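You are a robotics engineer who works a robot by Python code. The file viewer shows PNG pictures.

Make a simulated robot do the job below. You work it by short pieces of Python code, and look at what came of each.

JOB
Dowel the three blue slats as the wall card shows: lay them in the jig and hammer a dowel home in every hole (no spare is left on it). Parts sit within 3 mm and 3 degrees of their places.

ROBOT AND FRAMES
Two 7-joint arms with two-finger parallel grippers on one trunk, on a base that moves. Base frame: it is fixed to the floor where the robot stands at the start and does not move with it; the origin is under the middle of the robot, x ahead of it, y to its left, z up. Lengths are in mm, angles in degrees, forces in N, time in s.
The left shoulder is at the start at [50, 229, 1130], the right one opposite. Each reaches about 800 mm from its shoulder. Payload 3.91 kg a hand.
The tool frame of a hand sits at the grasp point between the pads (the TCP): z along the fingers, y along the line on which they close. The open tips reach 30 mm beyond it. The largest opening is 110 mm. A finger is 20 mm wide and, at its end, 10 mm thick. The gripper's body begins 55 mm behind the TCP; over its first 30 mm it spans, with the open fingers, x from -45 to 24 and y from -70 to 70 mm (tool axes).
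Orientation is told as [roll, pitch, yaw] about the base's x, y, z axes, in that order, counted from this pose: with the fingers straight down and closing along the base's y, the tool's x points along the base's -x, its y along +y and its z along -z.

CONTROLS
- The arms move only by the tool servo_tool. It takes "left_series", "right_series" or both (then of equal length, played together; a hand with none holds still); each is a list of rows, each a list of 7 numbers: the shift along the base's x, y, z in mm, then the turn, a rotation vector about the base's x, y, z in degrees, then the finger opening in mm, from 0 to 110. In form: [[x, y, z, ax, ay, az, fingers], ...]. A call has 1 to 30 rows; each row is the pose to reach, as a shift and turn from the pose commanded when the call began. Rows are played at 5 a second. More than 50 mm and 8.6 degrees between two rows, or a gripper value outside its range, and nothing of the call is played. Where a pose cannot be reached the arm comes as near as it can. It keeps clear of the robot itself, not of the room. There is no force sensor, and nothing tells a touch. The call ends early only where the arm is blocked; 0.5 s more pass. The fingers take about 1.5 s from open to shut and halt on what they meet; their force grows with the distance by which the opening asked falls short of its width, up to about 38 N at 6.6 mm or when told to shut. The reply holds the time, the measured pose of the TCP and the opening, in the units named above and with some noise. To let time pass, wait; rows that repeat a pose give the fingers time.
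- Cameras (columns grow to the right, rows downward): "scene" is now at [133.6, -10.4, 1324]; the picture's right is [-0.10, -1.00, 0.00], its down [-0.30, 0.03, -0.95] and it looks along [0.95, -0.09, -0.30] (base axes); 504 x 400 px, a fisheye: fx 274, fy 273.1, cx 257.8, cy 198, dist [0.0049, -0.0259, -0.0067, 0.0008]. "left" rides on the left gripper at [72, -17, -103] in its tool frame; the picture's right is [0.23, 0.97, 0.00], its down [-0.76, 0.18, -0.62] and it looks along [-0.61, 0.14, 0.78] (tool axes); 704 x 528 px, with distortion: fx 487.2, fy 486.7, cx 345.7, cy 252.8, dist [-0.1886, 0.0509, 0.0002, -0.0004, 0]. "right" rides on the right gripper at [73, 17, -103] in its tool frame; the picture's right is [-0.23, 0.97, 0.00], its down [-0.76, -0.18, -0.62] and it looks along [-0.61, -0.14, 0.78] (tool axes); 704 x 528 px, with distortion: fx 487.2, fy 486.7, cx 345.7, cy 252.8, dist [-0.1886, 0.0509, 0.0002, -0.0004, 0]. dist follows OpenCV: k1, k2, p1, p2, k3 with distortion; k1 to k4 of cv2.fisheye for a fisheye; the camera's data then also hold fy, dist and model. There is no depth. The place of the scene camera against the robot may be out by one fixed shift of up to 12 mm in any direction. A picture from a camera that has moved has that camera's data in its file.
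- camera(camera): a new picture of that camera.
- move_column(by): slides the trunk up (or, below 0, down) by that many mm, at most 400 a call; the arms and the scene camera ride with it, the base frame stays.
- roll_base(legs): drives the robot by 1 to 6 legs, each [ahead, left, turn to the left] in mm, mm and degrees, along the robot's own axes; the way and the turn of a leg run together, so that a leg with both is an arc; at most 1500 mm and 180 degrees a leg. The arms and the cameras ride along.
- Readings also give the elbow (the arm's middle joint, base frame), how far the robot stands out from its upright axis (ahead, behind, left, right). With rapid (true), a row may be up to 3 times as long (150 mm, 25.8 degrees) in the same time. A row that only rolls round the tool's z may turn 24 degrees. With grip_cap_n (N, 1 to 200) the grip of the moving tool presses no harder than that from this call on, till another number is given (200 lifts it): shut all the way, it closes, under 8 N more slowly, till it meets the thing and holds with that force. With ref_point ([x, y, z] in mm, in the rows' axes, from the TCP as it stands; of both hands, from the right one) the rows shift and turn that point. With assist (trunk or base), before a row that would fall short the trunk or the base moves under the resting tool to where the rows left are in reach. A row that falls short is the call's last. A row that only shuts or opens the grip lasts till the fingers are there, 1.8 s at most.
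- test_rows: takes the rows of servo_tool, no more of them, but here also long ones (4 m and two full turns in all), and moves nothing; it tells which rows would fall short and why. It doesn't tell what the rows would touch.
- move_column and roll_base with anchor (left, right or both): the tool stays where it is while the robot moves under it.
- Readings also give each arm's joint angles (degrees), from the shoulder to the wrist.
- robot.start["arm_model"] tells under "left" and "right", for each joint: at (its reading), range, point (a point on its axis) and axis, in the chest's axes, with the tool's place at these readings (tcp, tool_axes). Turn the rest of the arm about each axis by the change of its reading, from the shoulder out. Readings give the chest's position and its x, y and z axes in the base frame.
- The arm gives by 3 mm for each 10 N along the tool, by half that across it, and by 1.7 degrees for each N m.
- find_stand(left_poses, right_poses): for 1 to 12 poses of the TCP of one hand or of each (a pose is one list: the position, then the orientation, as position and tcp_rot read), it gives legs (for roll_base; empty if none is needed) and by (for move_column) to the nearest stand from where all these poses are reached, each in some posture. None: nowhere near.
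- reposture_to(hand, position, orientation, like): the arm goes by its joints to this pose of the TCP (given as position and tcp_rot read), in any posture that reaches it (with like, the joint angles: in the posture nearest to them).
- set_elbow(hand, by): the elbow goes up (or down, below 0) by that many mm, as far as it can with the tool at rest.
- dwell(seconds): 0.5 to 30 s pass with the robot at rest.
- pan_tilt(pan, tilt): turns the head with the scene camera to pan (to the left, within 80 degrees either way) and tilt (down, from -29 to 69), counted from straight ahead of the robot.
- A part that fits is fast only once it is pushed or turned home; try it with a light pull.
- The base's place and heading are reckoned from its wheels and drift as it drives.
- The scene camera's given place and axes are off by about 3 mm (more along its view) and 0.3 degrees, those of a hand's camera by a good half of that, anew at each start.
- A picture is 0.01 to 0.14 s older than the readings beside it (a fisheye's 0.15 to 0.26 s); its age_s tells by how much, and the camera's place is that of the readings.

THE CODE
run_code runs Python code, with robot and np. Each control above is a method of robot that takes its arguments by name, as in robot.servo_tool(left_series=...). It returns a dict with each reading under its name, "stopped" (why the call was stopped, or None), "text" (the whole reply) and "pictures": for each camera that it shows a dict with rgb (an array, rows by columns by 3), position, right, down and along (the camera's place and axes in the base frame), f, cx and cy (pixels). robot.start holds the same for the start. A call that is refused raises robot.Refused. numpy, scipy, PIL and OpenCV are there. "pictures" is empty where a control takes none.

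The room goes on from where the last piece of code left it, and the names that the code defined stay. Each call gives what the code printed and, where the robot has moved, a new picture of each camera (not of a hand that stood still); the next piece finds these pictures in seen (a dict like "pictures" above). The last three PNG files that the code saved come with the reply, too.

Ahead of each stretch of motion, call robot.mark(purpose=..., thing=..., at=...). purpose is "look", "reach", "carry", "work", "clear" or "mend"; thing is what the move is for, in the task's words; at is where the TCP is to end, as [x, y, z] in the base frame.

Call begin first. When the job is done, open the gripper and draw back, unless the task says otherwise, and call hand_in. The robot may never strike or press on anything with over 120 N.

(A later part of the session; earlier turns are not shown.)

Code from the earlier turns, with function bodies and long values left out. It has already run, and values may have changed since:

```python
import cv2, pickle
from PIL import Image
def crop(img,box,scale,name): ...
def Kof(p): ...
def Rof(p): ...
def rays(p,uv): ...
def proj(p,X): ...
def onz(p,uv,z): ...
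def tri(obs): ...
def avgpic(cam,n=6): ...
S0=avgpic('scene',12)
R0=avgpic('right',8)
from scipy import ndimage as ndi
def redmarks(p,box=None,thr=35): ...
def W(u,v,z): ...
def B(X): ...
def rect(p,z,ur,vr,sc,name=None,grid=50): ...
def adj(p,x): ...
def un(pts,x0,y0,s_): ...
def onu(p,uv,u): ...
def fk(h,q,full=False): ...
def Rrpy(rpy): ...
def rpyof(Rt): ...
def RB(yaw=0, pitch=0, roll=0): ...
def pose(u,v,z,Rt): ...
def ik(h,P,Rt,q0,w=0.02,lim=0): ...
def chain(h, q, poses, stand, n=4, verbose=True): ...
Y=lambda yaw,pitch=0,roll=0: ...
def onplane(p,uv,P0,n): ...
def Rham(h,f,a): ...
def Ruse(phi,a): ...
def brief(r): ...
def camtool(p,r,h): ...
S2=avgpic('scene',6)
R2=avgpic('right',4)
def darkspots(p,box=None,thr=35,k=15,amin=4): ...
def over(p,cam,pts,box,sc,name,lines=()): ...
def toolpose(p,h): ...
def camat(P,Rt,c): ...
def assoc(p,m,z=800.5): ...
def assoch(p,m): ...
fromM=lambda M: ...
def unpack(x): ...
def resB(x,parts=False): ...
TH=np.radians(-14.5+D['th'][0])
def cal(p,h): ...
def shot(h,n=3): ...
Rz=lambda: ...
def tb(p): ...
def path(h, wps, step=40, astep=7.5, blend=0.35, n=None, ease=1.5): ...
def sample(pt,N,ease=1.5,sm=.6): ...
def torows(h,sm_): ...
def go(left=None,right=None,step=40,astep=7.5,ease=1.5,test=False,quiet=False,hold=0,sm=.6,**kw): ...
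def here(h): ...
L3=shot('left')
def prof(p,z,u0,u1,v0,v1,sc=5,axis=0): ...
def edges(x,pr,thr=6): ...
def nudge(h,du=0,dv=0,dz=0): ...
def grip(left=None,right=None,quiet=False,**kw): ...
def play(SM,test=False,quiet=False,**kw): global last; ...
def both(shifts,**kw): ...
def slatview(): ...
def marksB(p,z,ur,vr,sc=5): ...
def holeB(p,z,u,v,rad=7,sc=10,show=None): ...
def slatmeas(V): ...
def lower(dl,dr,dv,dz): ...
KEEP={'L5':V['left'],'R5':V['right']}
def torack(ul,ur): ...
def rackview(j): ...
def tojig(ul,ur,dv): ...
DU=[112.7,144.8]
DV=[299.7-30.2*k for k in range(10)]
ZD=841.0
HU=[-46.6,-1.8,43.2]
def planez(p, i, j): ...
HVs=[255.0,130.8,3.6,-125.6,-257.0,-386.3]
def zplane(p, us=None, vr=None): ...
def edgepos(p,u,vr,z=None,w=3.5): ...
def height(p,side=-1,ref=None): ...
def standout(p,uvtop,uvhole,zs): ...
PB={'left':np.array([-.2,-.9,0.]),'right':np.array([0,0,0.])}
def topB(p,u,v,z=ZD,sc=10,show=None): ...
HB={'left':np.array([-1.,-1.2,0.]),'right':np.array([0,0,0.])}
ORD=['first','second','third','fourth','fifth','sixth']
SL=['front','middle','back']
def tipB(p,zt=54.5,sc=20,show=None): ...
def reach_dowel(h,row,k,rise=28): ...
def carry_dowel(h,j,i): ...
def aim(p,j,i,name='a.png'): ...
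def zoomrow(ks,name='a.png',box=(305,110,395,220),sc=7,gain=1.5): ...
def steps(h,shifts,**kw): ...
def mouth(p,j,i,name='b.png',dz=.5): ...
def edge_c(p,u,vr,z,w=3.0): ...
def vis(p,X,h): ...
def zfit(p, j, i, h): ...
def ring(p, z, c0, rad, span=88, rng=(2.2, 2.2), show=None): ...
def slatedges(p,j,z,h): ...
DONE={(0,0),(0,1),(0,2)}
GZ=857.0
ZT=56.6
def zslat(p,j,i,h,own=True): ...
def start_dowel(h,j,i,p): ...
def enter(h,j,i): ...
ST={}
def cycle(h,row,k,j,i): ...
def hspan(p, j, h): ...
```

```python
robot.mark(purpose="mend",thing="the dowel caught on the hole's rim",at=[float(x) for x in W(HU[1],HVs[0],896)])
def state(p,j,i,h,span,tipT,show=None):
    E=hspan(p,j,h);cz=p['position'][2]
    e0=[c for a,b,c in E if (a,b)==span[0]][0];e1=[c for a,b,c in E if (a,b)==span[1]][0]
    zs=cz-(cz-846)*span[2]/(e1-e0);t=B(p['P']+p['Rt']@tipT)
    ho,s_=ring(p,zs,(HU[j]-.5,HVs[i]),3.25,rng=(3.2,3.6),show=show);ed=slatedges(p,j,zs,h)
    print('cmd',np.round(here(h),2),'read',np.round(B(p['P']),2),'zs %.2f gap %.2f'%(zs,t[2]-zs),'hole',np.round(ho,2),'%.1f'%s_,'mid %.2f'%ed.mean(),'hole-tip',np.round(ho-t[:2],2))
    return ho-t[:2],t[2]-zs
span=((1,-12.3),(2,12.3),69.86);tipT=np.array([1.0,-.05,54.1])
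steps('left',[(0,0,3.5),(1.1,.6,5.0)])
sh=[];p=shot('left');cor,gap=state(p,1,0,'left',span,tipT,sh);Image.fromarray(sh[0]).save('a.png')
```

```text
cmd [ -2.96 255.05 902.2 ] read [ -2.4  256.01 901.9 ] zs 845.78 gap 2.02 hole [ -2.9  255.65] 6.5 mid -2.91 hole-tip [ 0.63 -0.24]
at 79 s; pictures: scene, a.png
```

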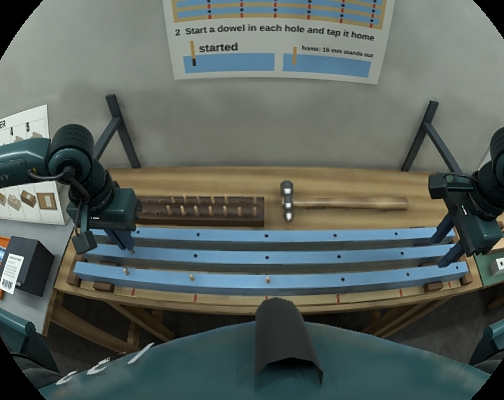

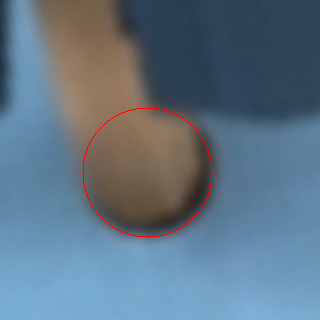

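```python
steps('left',[(.5,-.15,-.5),(.5,-.15,-2.5),(.5,-.15,-6)])
sh=[];p=shot('left');cor,gap=state(p,1,0,'left',span,tipT,sh);Image.fromarray(sh[0]).save('a.png')
```

```text
cmd [ -2.46 254.9  896.2 ] read [3.0000e-02 2.5545e+02 8.9610e+02] zs 846.65 gap -4.65 hole [ -1.95 255.  ] 5.6 mid -1.92 hole-tip [-0.84 -0.39]
at 80 s; pictures: scene, left, a.png
```

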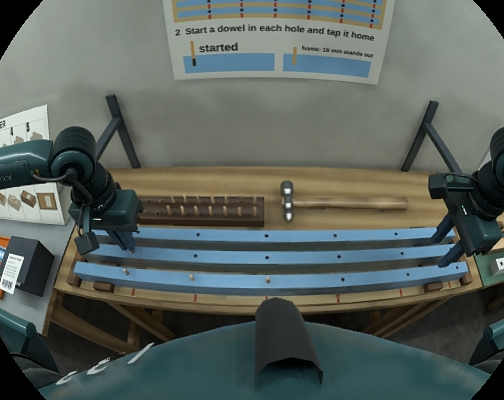

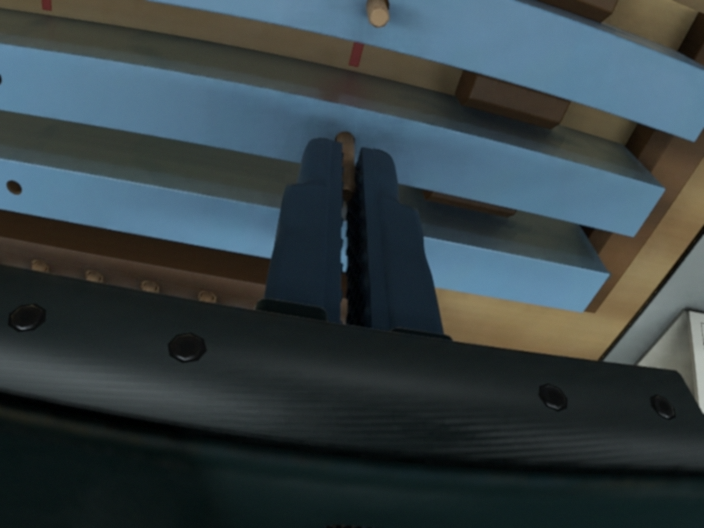

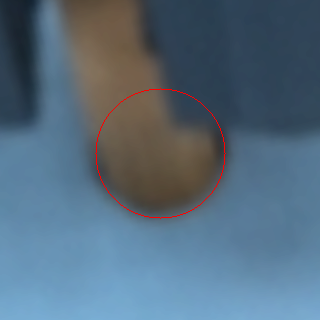

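```python
robot.mark(purpose="work",thing="start the dowel in the middle slat's first hole",at=[float(x) for x in W(HU[1],HVs[0],881)])
go(left=[(nudge('left',-.5,-.2,-14.5),None,None)],step=9,quiet=True)
robot.mark(purpose="clear",thing="the started dowel",at=[float(x) for x in W(HU[1],HVs[0],912)])
grip(left=18,quiet=True);DONE.add((1,0))
def topring(p,z,c0,rng=3.5,rad=2.35,show=None):
    sc=15;ur=(c0[0]-8,c0[0]+8);vr=(c0[1]-8,c0[1]+8);im=rect(p,z,ur,vr,sc,grid=0).astype(float)
    g=ndi.gaussian_filter(im[...,0]-.5*im[...,2],1.5);d=np.array(c0[:2])-B(p['position'])[:2];d/=np.linalg.norm(d)
    ang=np.radians(np.linspace(-80,80,33));dirs=np.c_[d[0]*np.cos(ang)-d[1]*np.sin(ang),d[0]*np.sin(ang)+d[1]*np.cos(ang)]
    rr=(rad+.4*np.sin(ang)**2)[:,None]
    gu,gv=np.meshgrid(np.arange(-rng,rng,.05),np.arange(-rng,rng,.05),indexing='ij');Cc=np.stack([gu+c0[0],gv+c0[1]],-1)[:,:,None,:]
    f=lambda P: ndi.map_coordinates(g,[(ur[1]-P[...,0])*sc,(vr[1]-P[...,1])*sc],order=1,mode='nearest')
    s_=np.sqrt(np.clip(f(Cc+dirs*(rr-.3))-f(Cc+dirs*(rr+.3)),0,None)).mean(-1)
    k=np.unravel_index(np.argmax(s_),s_.shape);c=Cc[k][0]
    if show is not None:
        o=np.clip(im*1.6,0,255).astype(np.uint8);cv2.circle(o,(int((vr[1]-c[1])*sc),int((ur[1]-c[0])*sc)),int(rad*sc),(255,0,0),1);show.append(o)
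    return c,s_[k]
sh=[]
for key,cand in (('Lt2',[(0,0),(0,2),(0,3),(0,4)]),('Lt4',[(0,0),(0,2),(0,3),(0,4)]),('at12',[(0,0),(0,3),(0,4),(0,5)])):
    p=KEEP[key];o=[topring(p,841.,(DU[a]-.8,DV[b]-.7),show=sh) for a,b in cand]
    ks=np.array([b for a,b in cand]);vs=np.array([c[1] for c,s_ in o]);pf=np.polyfit(ks,vs,1)
    cz=p['position'][2];zt=cz-(cz-841)*30.25/-pf[0]
    print(key,[(np.round(c,2).tolist(),round(s_,1)) for c,s_ in o],'pitch %.3f'%pf[0],np.round(vs-np.polyval(pf,ks),2),'top below TCP %.2f'%(p['P'][2]-zt),'read %.2f'%(p['P'][2]-841))
Image.fromarray(np.vstack([np.hstack(sh[i:i+4]) for i in (0,4,8)])).save('a.png')
```

```text
Lt2 [([111.3, 298.45], np.float64(3.7)), ([111.7, 237.6], np.float64(4.8)), ([111.8, 207.5], np.float64(5.5)), ([111.85, 177.2], np.float64(6.0))] pitch -30.307 [ 0.07 -0.16  0.04  0.05] top below TCP 14.91 read 15.14
Lt4 [([110.5, 299.3], np.float64(6.5)), ([110.55, 239.0], np.float64(6.2)), ([110.55, 208.95], np.float64(6.5)), ([110.55, 178.8], np.float64(6.6))] pitch -30.121 [ 0.01 -0.04  0.03  0.  ] top below TCP 15.58 read 15.07
at12 [([111.3, 298.0], np.float64(6.5)), ([111.35, 208.25], np.float64(6.3)), ([111.4, 178.45], np.float64(6.7)), ([111.4, 148.55], np.float64(6.4))] pitch -29.889 [ 0.02 -0.06  0.03  0.02] top below TCP 16.27 read 14.85
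at 81 s; pictures: scene, left, a.png
```

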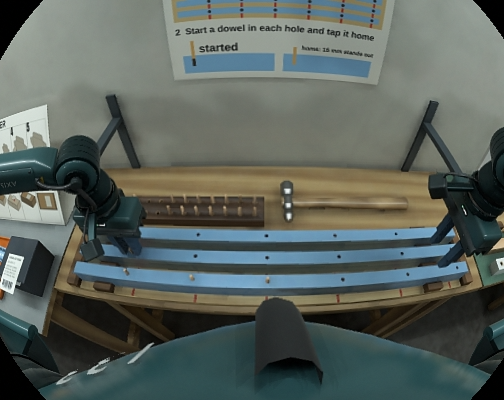

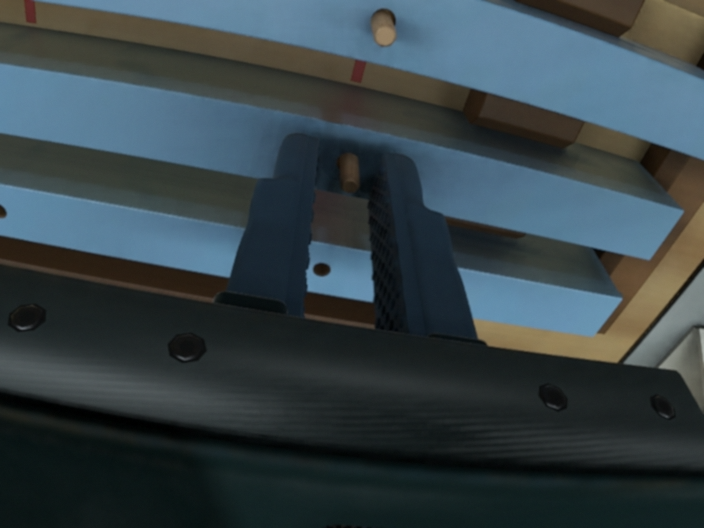

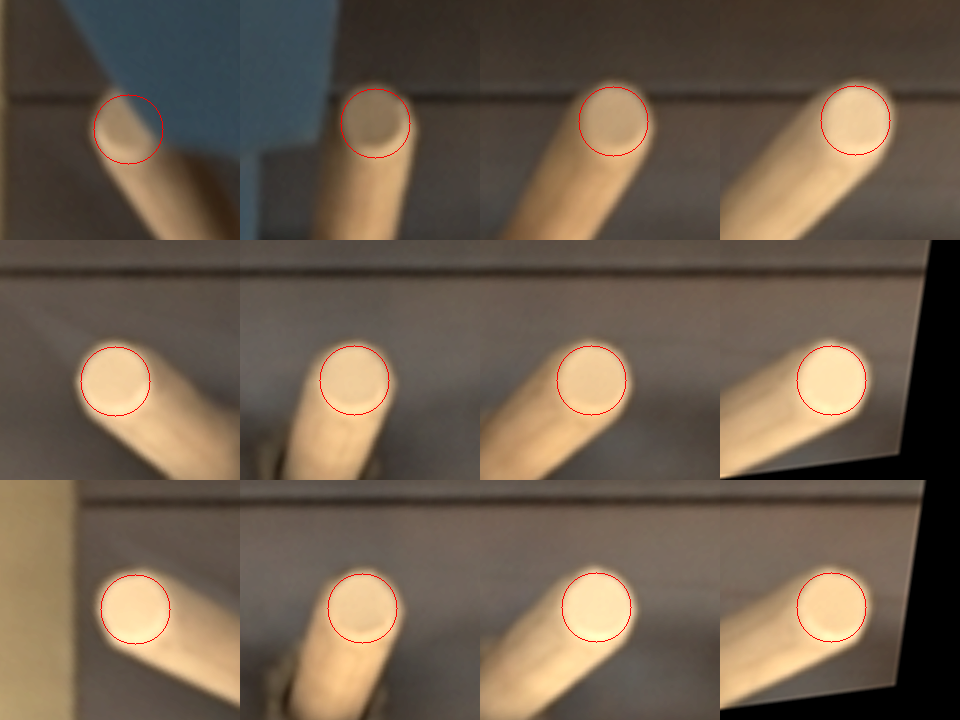

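```python
LD=38.0;TAKEN={(0,1),(1,1),(0,2),(1,2)};TOPS={'left':[16.3],'right':[16.3]}
def topbelow(p,h,row,k):
    T=B(p['P']);o=[];du=T[0]-DU[row];dv=T[1]-DV[k]
    for b in range(10):
        if (0,b) in TAKEN or (row==0 and abs(b-k)<=1) or not vis(p,W(DU[0],DV[b],841.),h) or abs(b-k)>4: continue
        c,s_=topring(p,841.,(DU[0]-.8,DV[b]-.5))
        if s_>4.6: o.append((b,c[1]))
    if len(o)>=2 and o[-1][0]-o[0][0]>=2:
        ks,vs=np.array(o).T;pf=np.polyfit(ks,vs,1);cz=p['position'][2];t=p['P'][2]-(cz-(cz-841)*30.25/-pf[0])
        print('  top below TCP %.2f'%t,ks,np.round(vs-np.polyval(pf,ks),2));wgt=.85 if len(o)>2 else .6
        t=wgt*t+(1-wgt)*np.mean(TOPS[h]);TOPS[h].append(t);return t
    return np.mean(TOPS[h])
def zspan(p,j,h):
    E={(a,b):c for a,b,c in hspan(p,j,h)};ks=sorted(k for k in E if k in ST['E']);cz=p['position'][2]
    a=np.array([ST['E'][k] for k in ks]);b=np.array([E[k] for k in ks]);pf=np.polyfit(a,b,1);res=np.abs(b-np.polyval(pf,a)).max()
    if res>.25: print('  edge residual',res,ks,b-np.polyval(pf,a))
    return cz-(cz-846)/pf[0]
def start_dowel(h,j,i,p):
    zs,es,ze=zslat(p,j,i,h);sh=[];cz=p['position'][2];cu=B(p['position'])[0]
    ST['E']={(a,b):cu+(c-cu)*(cz-zs)/(cz-846) for a,b,c in hspan(p,j,h)}
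    t,sc_,off=tipB(p,zt=ZT,show=sh);ho,s_=ring(p,zs,(HU[j]-.5,HVs[i]),3.25,rng=(3.2,3.6),show=sh)
    tipT=p['Rt'].T@(W(*t)-p['P'])+[.1,0,0];t=B(p['P']+p['Rt']@tipT);gap=t[2]-zs;cor=ho-t[:2]
    print('A zs %.2f'%zs,es,ze,'tip',np.round(tipT,2),'%.1f'%sc_,'hole',np.round(ho,2),'%.1f'%s_,'gap %.1f'%gap,'cor',np.round(cor,2),len(ST['E']))
    assert 10<gap<20 and np.linalg.norm(cor)<5 and sc_>4 and s_>5
    robot.mark(purpose="work",thing=f"start the dowel in the {SL[j]} slat's {ORD[i]} hole",at=[float(x) for x in W(HU[j],HVs[i],882)])
    go(**{h:[(nudge(h,cor[0]-.3,cor[1],-(gap-3.8)),None,None)]},step=10,quiet=True)
    ST.update(tipT=tipT,sh=sh,corA=cor)
    return enter(h,j,i)
def enter(h,j,i):
    tipT=ST['tipT'];sh=ST['sh']
    p=shot(h);zs=zspan(p,j,h);t=B(p['P']+p['Rt']@tipT);gap=t[2]-zs
    ho,s_=ring(p,zs,(HU[j]-.5,HVs[i]),3.25,rng=(3.2,3.6),show=sh);cor=ho-t[:2];ed=slatedges(p,j,zs,h)
    print('B zs %.2f'%zs,'hole',np.round(ho,2),'%.1f'%s_,'mid %.2f'%ed.mean(),'gap %.1f'%gap,'cor',np.round(cor,2));ST['pB']=p
    assert 1.0<gap<8 and np.linalg.norm(cor)<2.5 and abs(ho[0]-.2-ed.mean())<.7
    a,b=cor*.8
    steps(h,[(a,b,-.8),(a,b,-gap+.5),(a,b,-gap-2),(a,b,-gap-5)])
    return finish(h,j,i)
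def finish(h,j,i):
    tipT=ST['tipT'];sh=ST['sh']
    p=shot(h);zs=zspan(p,j,h);t=B(p['P']+p['Rt']@tipT);dep=zs-t[2];ST['pC']=p
    ho,s_=ring(p,zs,(HU[j]-.5,HVs[i]),3.25,rng=(3.2,3.6),show=sh)
    print('C zs %.2f'%zs,'depth %.1f'%dep,'hole-tip',np.round(ho-t[:2],2))
    Image.fromarray(np.hstack([cv2.resize(x,(320,320)) for x in sh[-4:]])).save('a.png')
    if dep<2.8: print('NOT IN');return False
    e=np.clip((ho-t[:2])*.5,-.5,.5)
    go(**{h:[(nudge(h,e[0],e[1],-(min(19.5,tipT[2]-35)-dep)),None,None)]},step=9,quiet=True)
    robot.mark(purpose="clear",thing="the started dowel",at=[float(x) for x in W(HU[j],HVs[i],912)])
    grip(**{h:18},quiet=True);DONE.add((j,i));p=shot(h);KEEP['in%d%d'%(j,i)]=p
    return True
def cycle(h,row,k,j,i):
    global ZT
    ZT=np.mean(TOPS[h])+LD+1.8
    p,off,im=reach_dowel(h,row,k);KEEP['at%d%d'%(row,k)]=p
    return cycle2(h,row,k,j,i,p,off)
def cycle2(h,row,k,j,i,p,off):
    global ZT
    ZT=topbelow(p,h,row,k)+LD
    if abs(off[1])>1.2 or abs(off[0])>3:
        assert abs(off[1])<4 and abs(off[0])<5
        steps(h,[(off[0] if abs(off[0])>3 else 0,off[1],0)])
    TAKEN.add((row,k))
    p=carry_dowel(h,j,i);ST['pA']=p
    return start_dowel(h,j,i,p)
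print(cycle('left',1,3,1,1))
```

```text
at dowel 1 3 cmd [144.1 208.2 857. ] tcp [145.7 208.8 855.9] offset [-0.93  0.25] w 5.3 stopped None
  top below TCP 15.20 [3. 4. 5. 6.] [ 0.06 -0.08 -0.02  0.04]
over hole 1 1 width 4.4 4.4 cmd [ -2.8 129.6 913.9] (array([ -2.9, 130.5, 911.8]), array([-0.12,  0.14,  0.14])) stopped None
A zs 844.32 [844.01 844.41] 844.1 tip [ 2.3  -0.19 53.37] 6.4 hole [ -3.1  130.35] 7.2 gap 14.1 cor [2.24 0.12] 4
B zs 845.24 hole [ -3.7 131.3] 6.6 mid -3.79 gap 3.7 cor [0.02 0.84]
C zs 846.05 depth 4.6 hole-tip [-0.33  0.79]
True
at 90 s; pictures: scene, left, a.png
```

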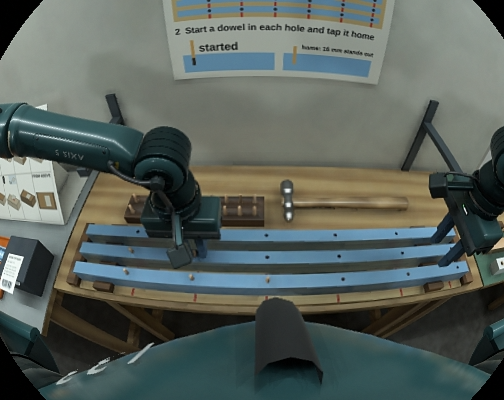

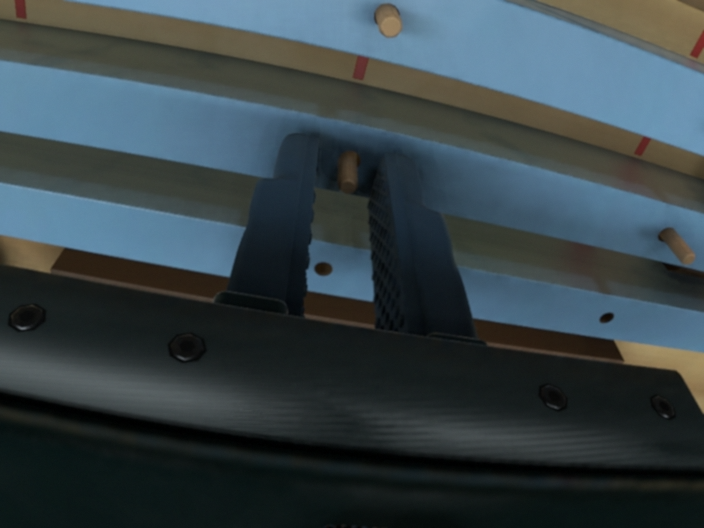

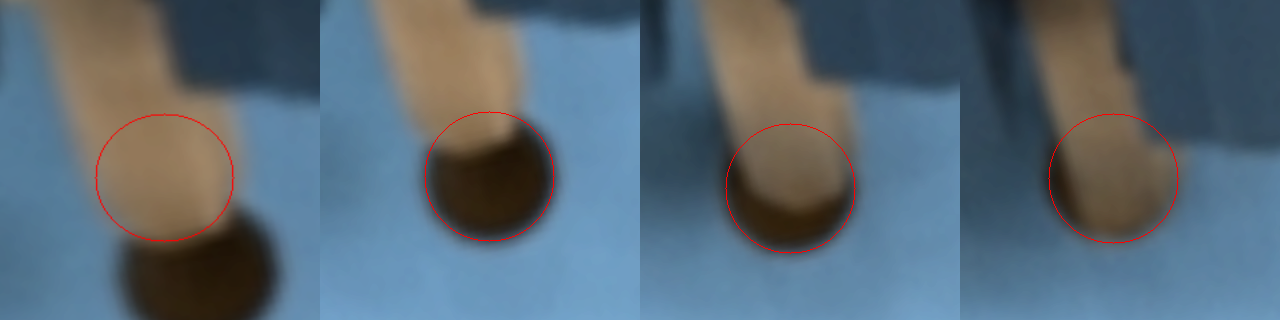

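```python
PB['left']=np.array([-1.4,-.8,0]);HB['left']=np.array([-.3,-.8,1.])
print(cycle('left',1,4,1,2))
```

```text
at dowel 1 4 cmd [143.4 178.1 857. ] tcp [145.3 178.1 856.7] offset [-0.92  0.2 ] w 5.4 stopped None
  top below TCP 15.68 [3. 4. 5. 6. 7.] [-0.01  0.09 -0.11 -0.01  0.04]
over hole 1 2 width 4.3 4.3 cmd [ -2.1   2.8 915.2] (array([ -1.9,   3.9, 916. ]), array([-0.07, -0.  ,  0.17])) stopped None
A zs 845.92 [845.66 846.03] 845.13 tip [ 1.2   0.   53.71] 6.4 hole [-2.25  4.65] 7.4 gap 16.4 cor [0.83 0.86] 4
B zs 845.20 hole [-2.6  5.2] 6.5 mid -2.73 gap 3.5 cor [-0.55 -0.02]
C zs 845.87 depth 5.6 hole-tip [-0.74  0.67]
True
at 100 s; pictures: scene, left, a.png
```

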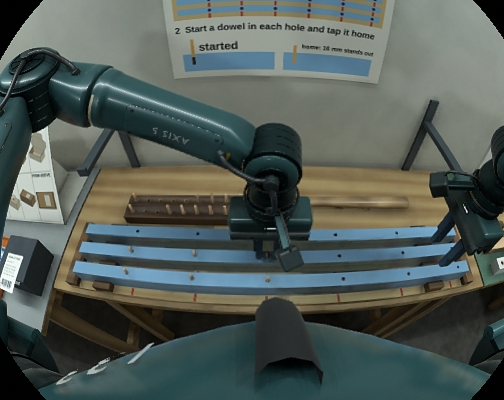

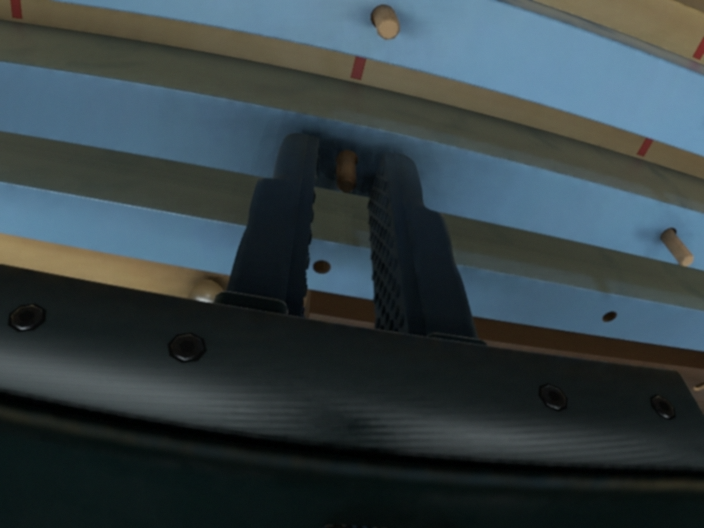

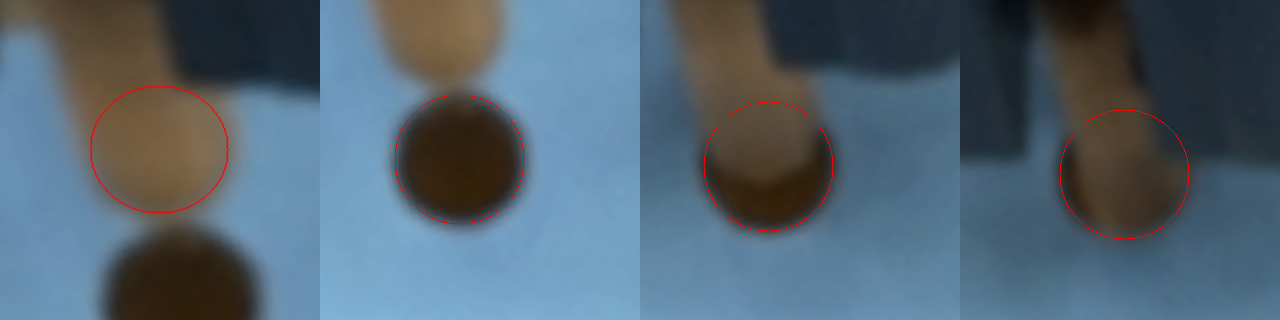

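```python
print(cycle('left',0,3,2,0))
```

```text
at dowel 0 3 cmd [111.3 208.3 857. ] tcp [112.  209.8 856.3] offset [ 0.78 -0.49] w 5.3 stopped None
over hole 2 0 width 4.4 4.4 cmd [ 42.9 254.2 915.3] (array([ 42.3, 254.7, 917.2]), array([-0.24, -0.03,  0.11])) stopped None
A zs 846.91 [847.04] 846.39 tip [ 0.1  -0.1  53.79] 7.5 hole [ 43.1  256.55] 8.1 gap 16.5 cor [0.88 2.16] 2
B zs 845.37 hole [ 42.05 256.2 ] 7.7 mid 41.88 gap 2.7 cor [-1.16 -0.36]
C zs 846.21 depth 4.7 hole-tip [-0.11  0.4 ]
True
at 109 s; pictures: scene, left, a.png
```

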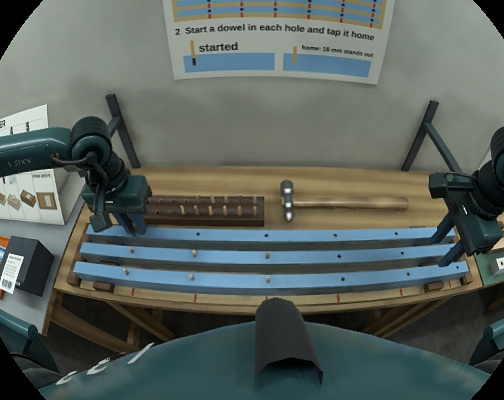

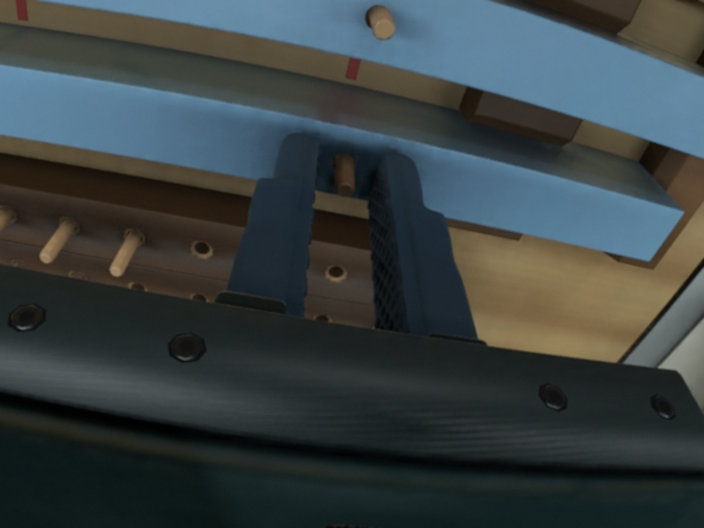

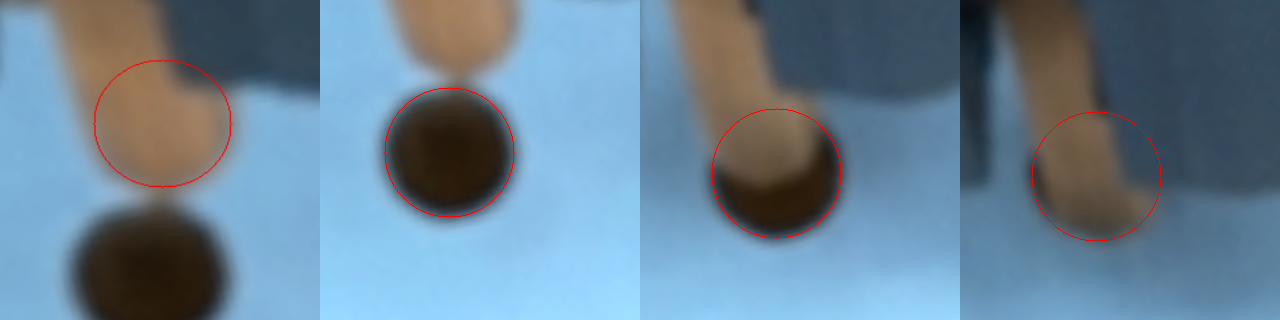

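```python
def hspan(p,j,h):
    T=B(p['P']);z0=846.0;E=[]
    for sg in (-1,1):
        vr=sorted((T[1]+sg*26,T[1]+sg*55))
        if vr[0]<-412: continue
        for jj in range(3):
            for e in (-12.3,12.3):
                u=HU[jj]-.8+e
                if all(vis(p,W(u+du,v,z0),h) for du in (-2,3) for v in vr): E.append(((sg,jj),e,edge_c(p,u,vr,z0,w=4)))
    return E
def zspan(p,j,h):
    E={(a,b):c for a,b,c in hspan(p,j,h)};ks=sorted(k for k in E if k in ST['E']);cz=p['position'][2]
    for it in range(3):
        a=np.array([ST['E'][k] for k in ks]);b=np.array([E[k] for k in ks]);M=np.c_[a,[k[0][0]>0 for k in ks],[k[0][0]<0 for k in ks]].astype(float)
        x=np.linalg.lstsq(M,b,rcond=None)[0];res=b-M@x
        if np.abs(res).max()<.25: break
        print('  edge residual',ks,np.round(res,2));ks.pop(int(np.argmax(np.abs(res))))
    return cz-(cz-846)/x[0]
print([(a,b,round(c,2)) for a,b,c in hspan(ST['pA'],2,'left')]);print([(a,b,round(c,2)) for a,b,c in hspan(ST['pB'],2,'left')])
ok=cycle('left',0,4,2,1);print(ok)
if ok: print(cycle('left',0,5,2,2))
```

```text
[((-1, 2), -12.3, np.float64(31.0)), ((-1, 2), 12.3, np.float64(55.67)), ((1, 1), 12.3, np.float64(9.86)), ((1, 2), -12.3, np.float64(30.91)), ((1, 2), 12.3, np.float64(55.66))]
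[((-1, 2), -12.3, np.float64(29.33)), ((-1, 2), 12.3, np.float64(53.79)), ((1, 1), 12.3, np.float64(8.46)), ((1, 2), -12.3, np.float64(29.36)), ((1, 2), 12.3, np.float64(53.93))]
at dowel 0 4 cmd [111.3 178.1 857. ] tcp [111.  177.9 855.8] offset [-2.21 -0.9 ] w 5.2 stopped None
over hole 2 1 width 4.5 4.5 cmd [ 42.9 130.  915.3] (array([ 44.3, 129.9, 914.5]), array([-0.01, -0.07,  0.12])) stopped None
A zs 844.69 [844.73] 844.1 tip [-0.7  -0.   53.79] 7.3 hole [ 43.65 132.2 ] 7.7 gap 16.0 cor [-1.42  2.33] 5
B zs 846.12 hole [ 42.8  131.95] 6.4 mid 42.67 gap 4.0 cor [ 0.71 -0.93]
C zs 846.24 depth 6.1 hole-tip [-0.42  0.69]
True
at dowel 0 5 cmd [111.3 147.9 857. ] tcp [109.8 148.1 856.5] offset [-2.21 -0.9 ] w 5.2 stopped None
over hole 2 2 width 4.4 4.4 cmd [ 42.9   2.8 915.3] (array([ 43.8,   3.2, 916.9]), array([-0.05, -0.06,  0.14])) stopped None
A zs 846.15 [846.2] 845.3 tip [-0.3  -0.   53.79] 7.7 hole [42.9  5.5] 7.8 gap 16.9 cor [-1.21  2.33] 5
B zs 845.48 hole [42.35  5.2 ] 6.3 mid 42.21 gap 2.7 cor [ 0.08 -0.66]
C zs 845.06 depth 4.7 hole-tip [0.02 0.35]
True
at 126 s; pictures: scene, left, a.png
```

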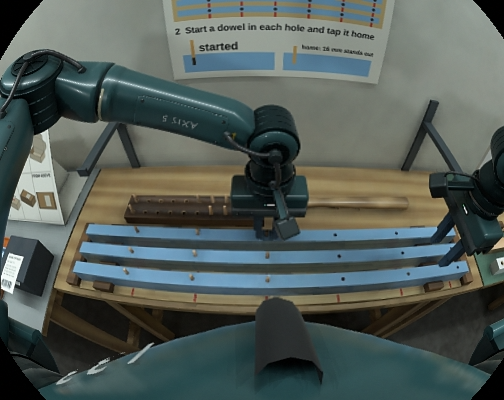

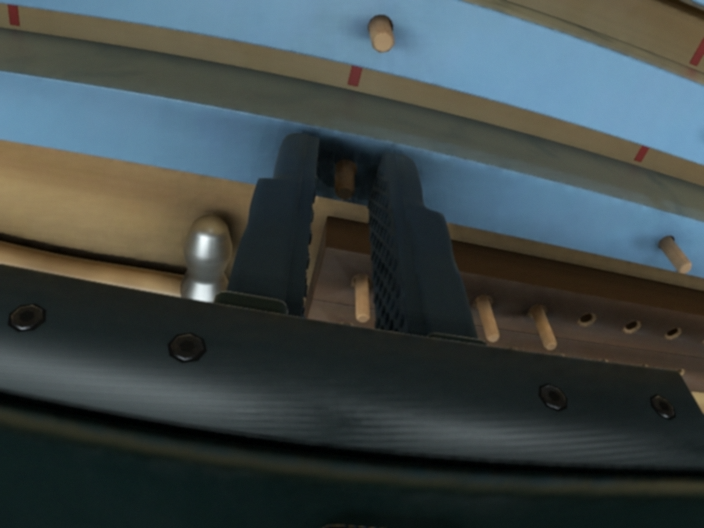

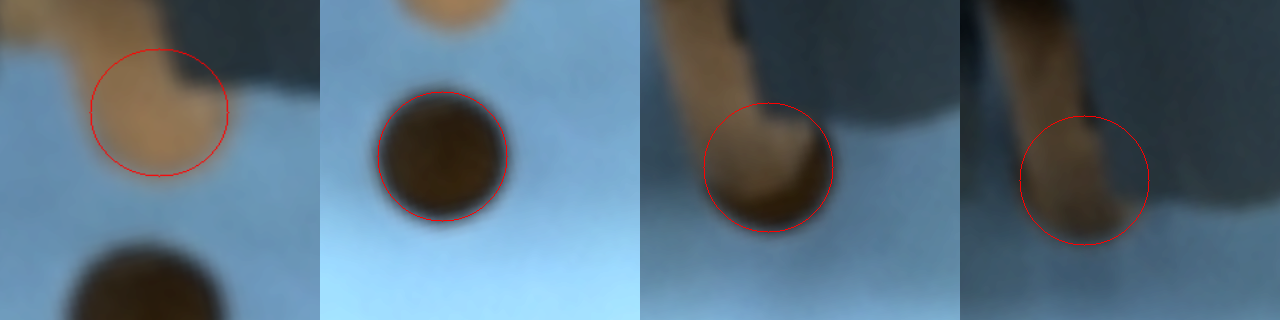

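```python
S4=shot('scene',8);KEEP['S4']=S4
crop(R2['rgb'],(335,180,415,270),10,'a.png');crop(cal(S2,'scene')['rgb'],(440,160,480,190),20,'b.png');crop(L3['rgb'],(310,245,380,325),10,'c.png')
```

```text
at 126 s; pictures: a.png, b.png, c.png
```

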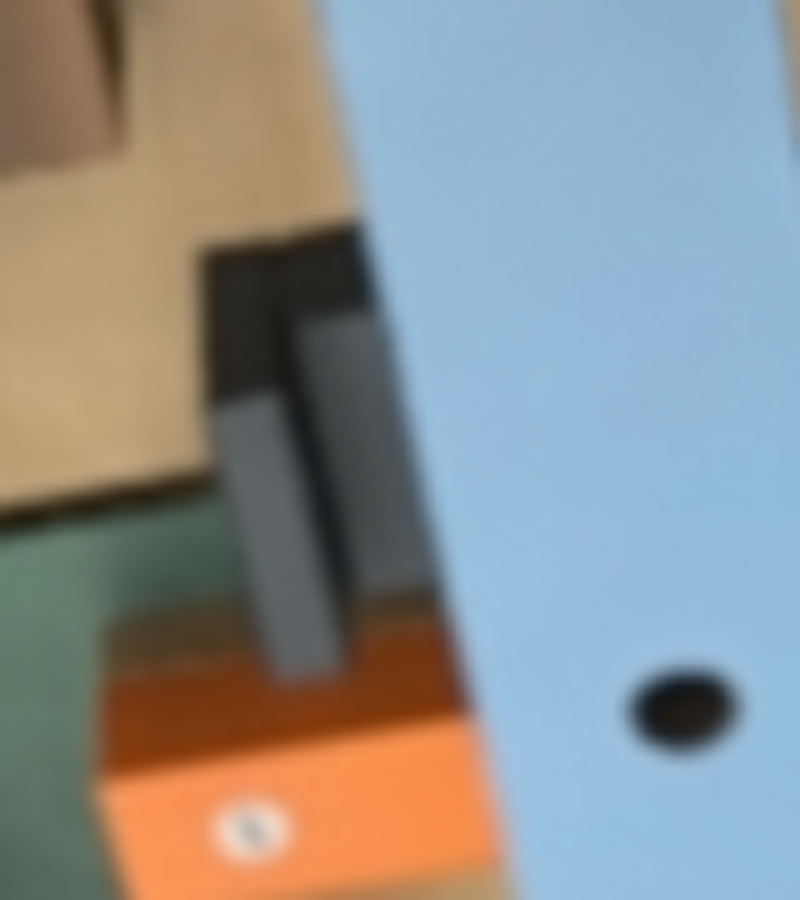

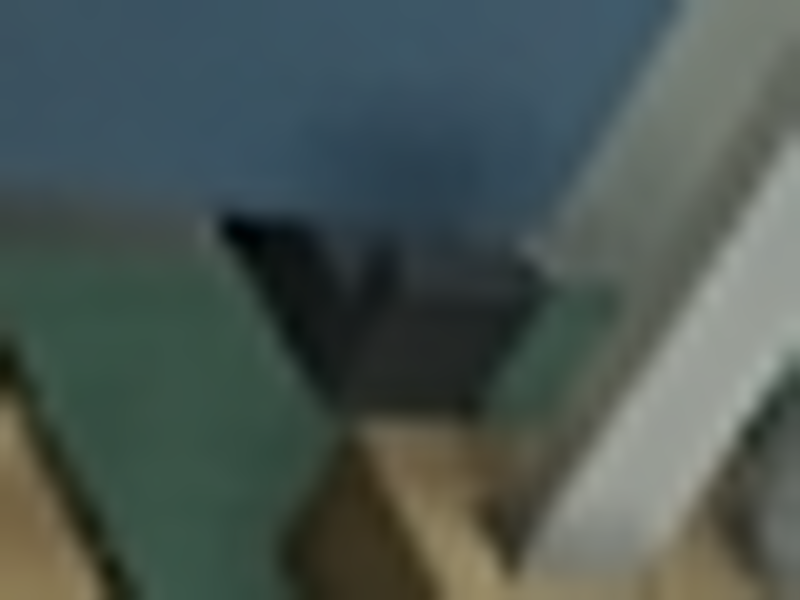

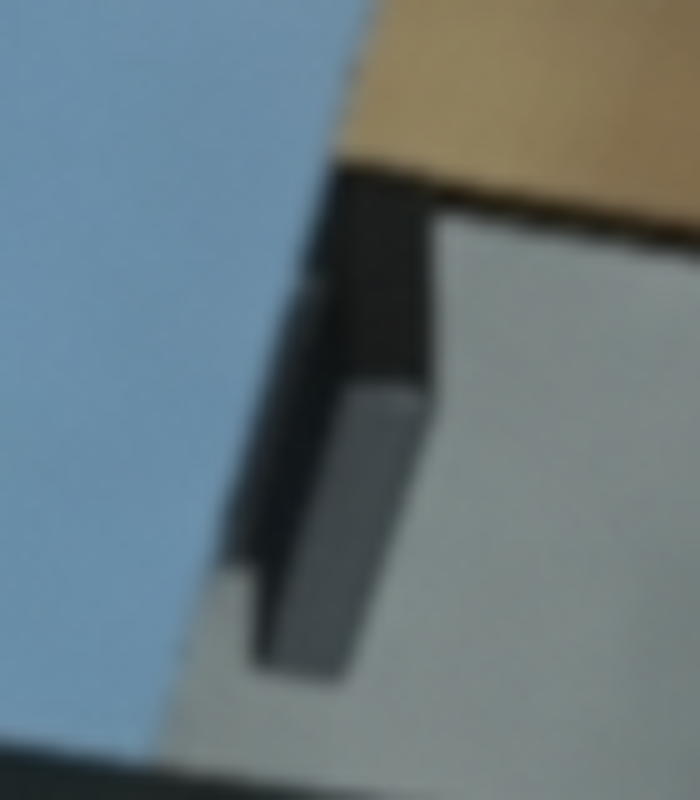

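```python
p=cal(R2,'right');a=B(onz(p,un([(297,318),(358,598)],335,180,10),964.5));print('top of arm',np.round(a,1))
def onv(p,uv,v):
    d=rays(p,uv);n=np.array([-np.sin(TH),np.cos(TH),0]);t=(v-B(p['position'])[1])/(d@n);return p['position']+d*t[:,None]
print('inner face',np.round(B(onv(p,un([(198,252),(215,405),(280,390)],335,180,10),a[0,1])),1))
p=L3;a=B(onz(p,un([(325,285),(250,568)],310,245,10),964.5));print('top of arm',np.round(a,1))
print('inner face',np.round(B(onv(p,un([(432,185),(433,390),(345,378)],310,245,10),a[0,1])),1))
```

```text
top of arm [[  98.1 -376.6  964.5]
 [  97.7 -400.4  964.5]]
inner face [[  91.6 -376.6  954.3]
 [  92.3 -376.6  972.8]
 [  96.7 -376.6  972.5]]
top of arm [[ 98.6 342.3 964.5]
 [ 98.  364.8 964.5]]
inner face [[ 92.4 342.3 954.2]
 [ 92.5 342.3 971.7]
 [ 97.5 342.3 971.9]]
at 126 s; pictures: none, as the robot has not moved
```

```python
Sc=cal(S0,'scene');T=toolpose(R0,'right')[0]
print(np.round(onplane(Sc,un([(340,390),(165,372),(168,425),(178,215),(178,360),(352,232)],370,60,6),T+[0,56,0],[0,1,0])-T))
print(np.round(onplane(Sc,un([(340,390),(745,460)],370,60,6),T-[24,0,0],[1,0,0])-T))
crop(S4['rgb'],(420,125,504,280),6,'a.png')
c=S4;P,Rt=toolpose(avgpic('right',1),'right')
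box=[[P+Rt@np.array(q,float) for q in [(24,y,-55),(-45,y,-55),(-45,y,-100),(24,y,-100),(24,y,-55)]] for y in (-56,56)]
over(S4,S4,[],(420,125,504,280),6,'a.png',lines=box);
```

```text
[[-26.  56.  73.]
 [ 20.  56.  72.]
 [ 18.  56.  64.]
 [ 18.  56.  98.]
 [ 17.  56.  74.]
 [-27.  56.  95.]]
[[-24.  55.  73.]
 [-24. -55.  74.]]
at 126 s; pictures: a.png
```

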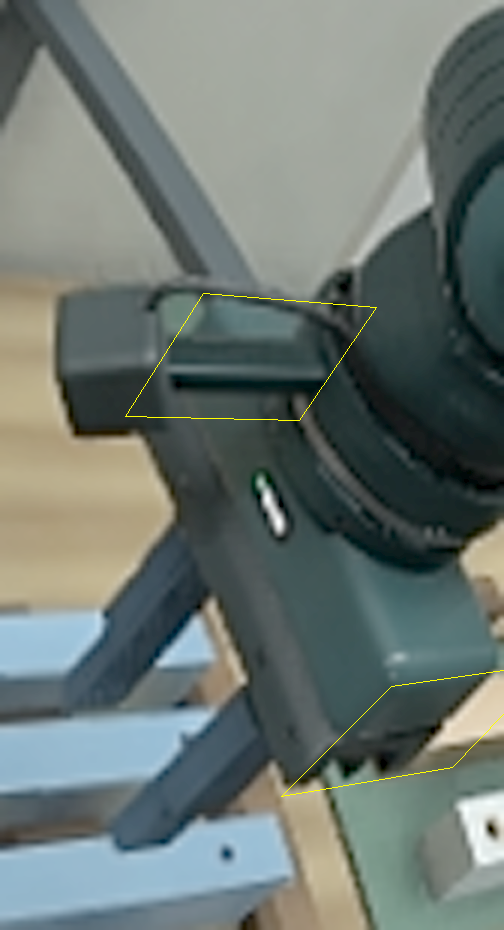

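```python
robot.mark(purpose="reach",thing="a dowel in the tray (right hand; the left draws back)",at=[float(x) for x in W(DU[1],DV[5],GZ)])
cl,cr=here('left'),here('right')
w=dict(left=[((cl[0],cl[1],915),None,None,24),((10,120,950),None,None),((-50,370,955),None,None)],
       right=[((-10,-200,950),Y(-55),26),((DU[1]-20,DV[5]-50,925),Y(0),18),((DU[1],DV[5],890),None,None,25)])
pts={h:path(h,w[h],42,7.5) for h in w};NR=int(np.ceil(pts['right'][3][-1]+1.3));NL=int(np.ceil(pts['left'][3][-1]+1.3));print(NR,NL)
SM={'left':sample(pts['left'],NL),'right':sample(pts['right'],NR)};SM['left']+=[SM['left'][-1]]*(NR-NL)
print([int(np.linalg.norm(a[0]-b[0])) for a,b in zip(SM['left'],SM['right'])])
play(SM,test=True);r=play(SM)
p=shot('right');print(tb(p));KEEP['Rt1']=p
for a,b in ((0,6),(0,7),(0,8)): print(topring(p,841.,(DU[a],DV[b]),rng=4.5))
rect(p,ZD,(90,170),(60,190),10,'a.png',grid=10)
```

```text
17 12
[303, 285, 289, 306, 325, 337, 343, 349, 358, 368, 377, 363, 337, 320, 310, 304, 301]
17 every row is in reach
t 129.4 stopped None
  left [-50.9 369.3 955.3] [0.2 0.  0.2] w 18.3 q [122, 92, -118, 133, -88, 94, -139] elb [-291.  550. 1126.]
  right [144.5 149.8 889.9] [-0.3  0.  -0.2] w 17.7 q [88, -17, -98, 46, 93, -84, 64] elb [  -3. -109. 1116.]
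  base [241.6, -28.1, -13.9] chest [236.3, -28.3, 1129.9]
(array([144.2, 150.8, 890.7]), array([-0.36,  0.03, -0.25]))
(array([110.5, 117.7]), np.float64(6.286305344257962))
(array([110.5,  87.4]), np.float64(6.2389555606780895))
(array([110.5 ,  57.05]), np.float64(5.94430404860182))
at 129 s; pictures: scene, right, left, a.png
```

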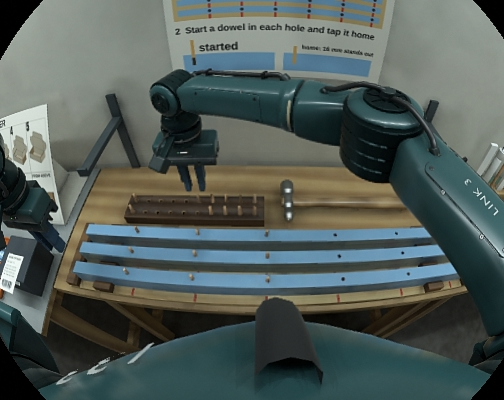

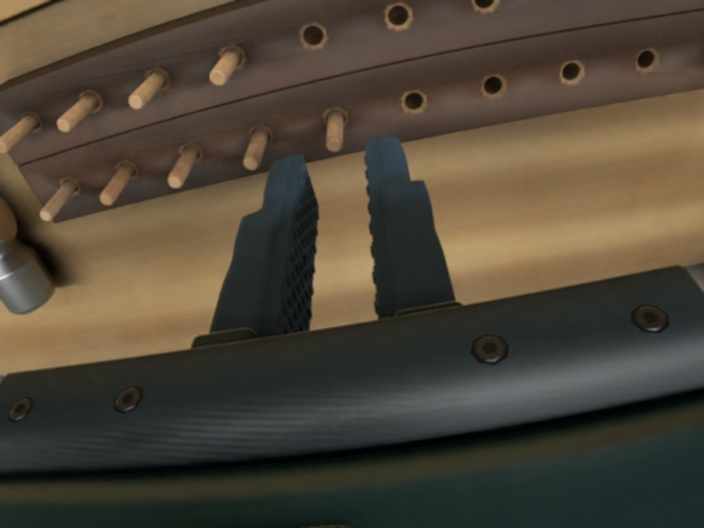

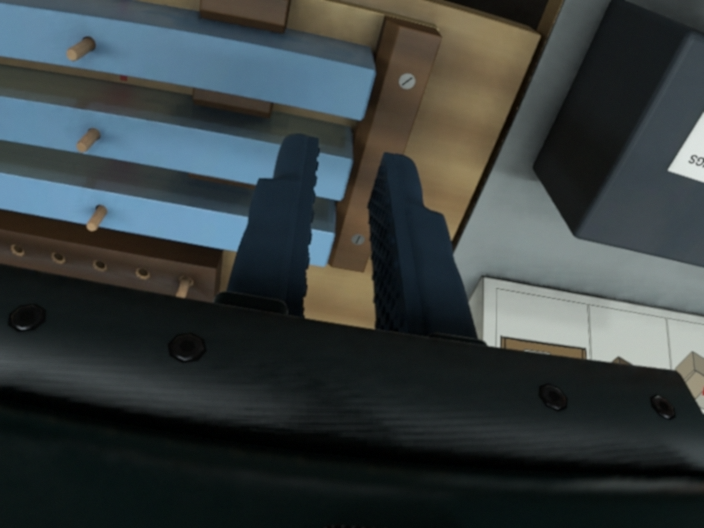

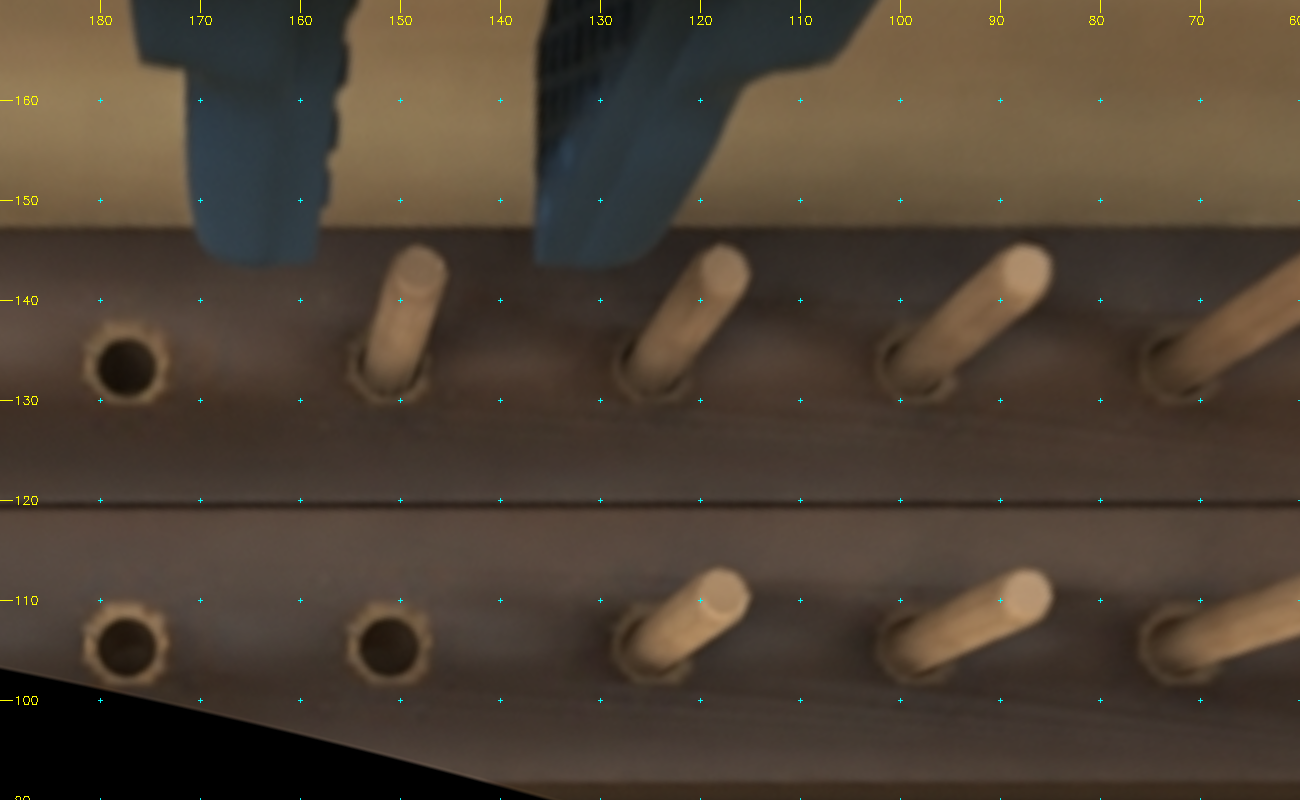

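```python
PB['right']=np.array([-1.4,-2.6,0]);HB['right']=np.array([0,-1.5,1.])
def latoff(p):
    G_=B(p['P']+p['Rt']@np.array([0,0,23.]));z=p['P'][2]-16
    t,wd=topB(p,G_[0],G_[1],z=z);C=B(p['position']);d=G_[:2]-C[:2];d/=np.linalg.norm(d);n=np.array([-d[1],d[0]])
    return np.array([0,((t-G_[:2])@n)/n[1]]),wd
def reach_dowel(h,row,k,rise=28,pitch=0):
    c=here(h);g=np.array([DU[row]+23*np.sin(np.radians(pitch)),DV[k],GZ])+PB[h]
    robot.mark(purpose="reach",thing="a dowel in the tray",at=[float(x) for x in W(*g)])
    d=g[:2]-c[:2];d/=np.linalg.norm(d);zt=max(c[2]+rise,912)
    wp=[((c[0],c[1],zt-4),None,18,22)]
    if c[1]<-330 and c[0]>20: wp+=[((c[0]-4,c[1]+30,zt+12),None,None),((c[0]+5,c[1]+90,zt+12),None,None)]
    else: wp+=[((c[0]+d[0]*25,c[1]+d[1]*25,zt+4),None,None)]
    wp+=[((g[0]-d[0]*18,g[1]-d[1]*18,905),Y(0,pitch),None),((g[0],g[1],888),None,None,28),(g,None,None,20)]
    r=go(**{h:wp},step=42,quiet=True,sm=.5)
    p=shot(h);off,wd=latoff(p)
    print('at dowel',row,k,'cmd',np.round(g,1),'tcp',tb(p),'offset',np.round(off,2),'w %.1f'%wd,'stopped',r['stopped'])
    return p,off,None
g=np.array([DU[1],DV[5],GZ])+PB['right']
go(right=[((g[0],g[1],878),None,None),(g,None,None)],step=18,sm=.3,quiet=True)
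p=shot('right');off,wd=latoff(p);print(tb(p),off,wd);KEEP['at15']=p
print(cycle2('right',1,5,0,3,p,off))
```

```text
(array([142.9, 148.2, 857.7]), array([-0.21, -0.01, -0.3 ])) [0.        0.2585964] 5.099999999999982
  top below TCP 15.40 [6. 7. 8.] [-0.01  0.02 -0.01]
over hole 0 3 width 4.3 4.3 cmd [ -46.6 -127.1  915. ] (array([ -47.1, -125.4,  913.8]), array([-0.14,  0.12, -0.27])) stopped None
A zs 846.62 [846.62 846.65] 846.09 tip [ 2.   -0.11 53.54] 6.1 hole [ -50.15 -125.15] 8.1 gap 13.6 cor [-0.95  0.5 ] 10
  edge residual [((-1, 0), -12.3), ((-1, 0), 12.3), ((-1, 1), -12.3), ((-1, 1), 12.3), ((1, 0), -12.3), ((1, 0), 12.3), ((1, 1), -12.3), ((1, 1), 12.3), ((1, 2), -12.3)] [ 0.19  0.04  0.31 -0.53 -0.2  -0.12  0.01  0.14  0.17]
B zs 846.41 hole [ -49.8  -126.55] 7.1 mid -49.97 gap 4.6 cor [ 0.14 -0.6 ]
  edge residual [((-1, 0), -12.3), ((-1, 0), 12.3), ((-1, 1), -12.3), ((-1, 1), 12.3), ((1, 0), -12.3), ((1, 0), 12.3), ((1, 1), -12.3), ((1, 1), 12.3)] [ 0.03  0.43  0.66 -1.13 -0.49 -0.15  0.13  0.51]
C zs 846.66 depth 5.2 hole-tip [-0.29  0.55]
True
at 138 s; pictures: scene, right, a.png
```

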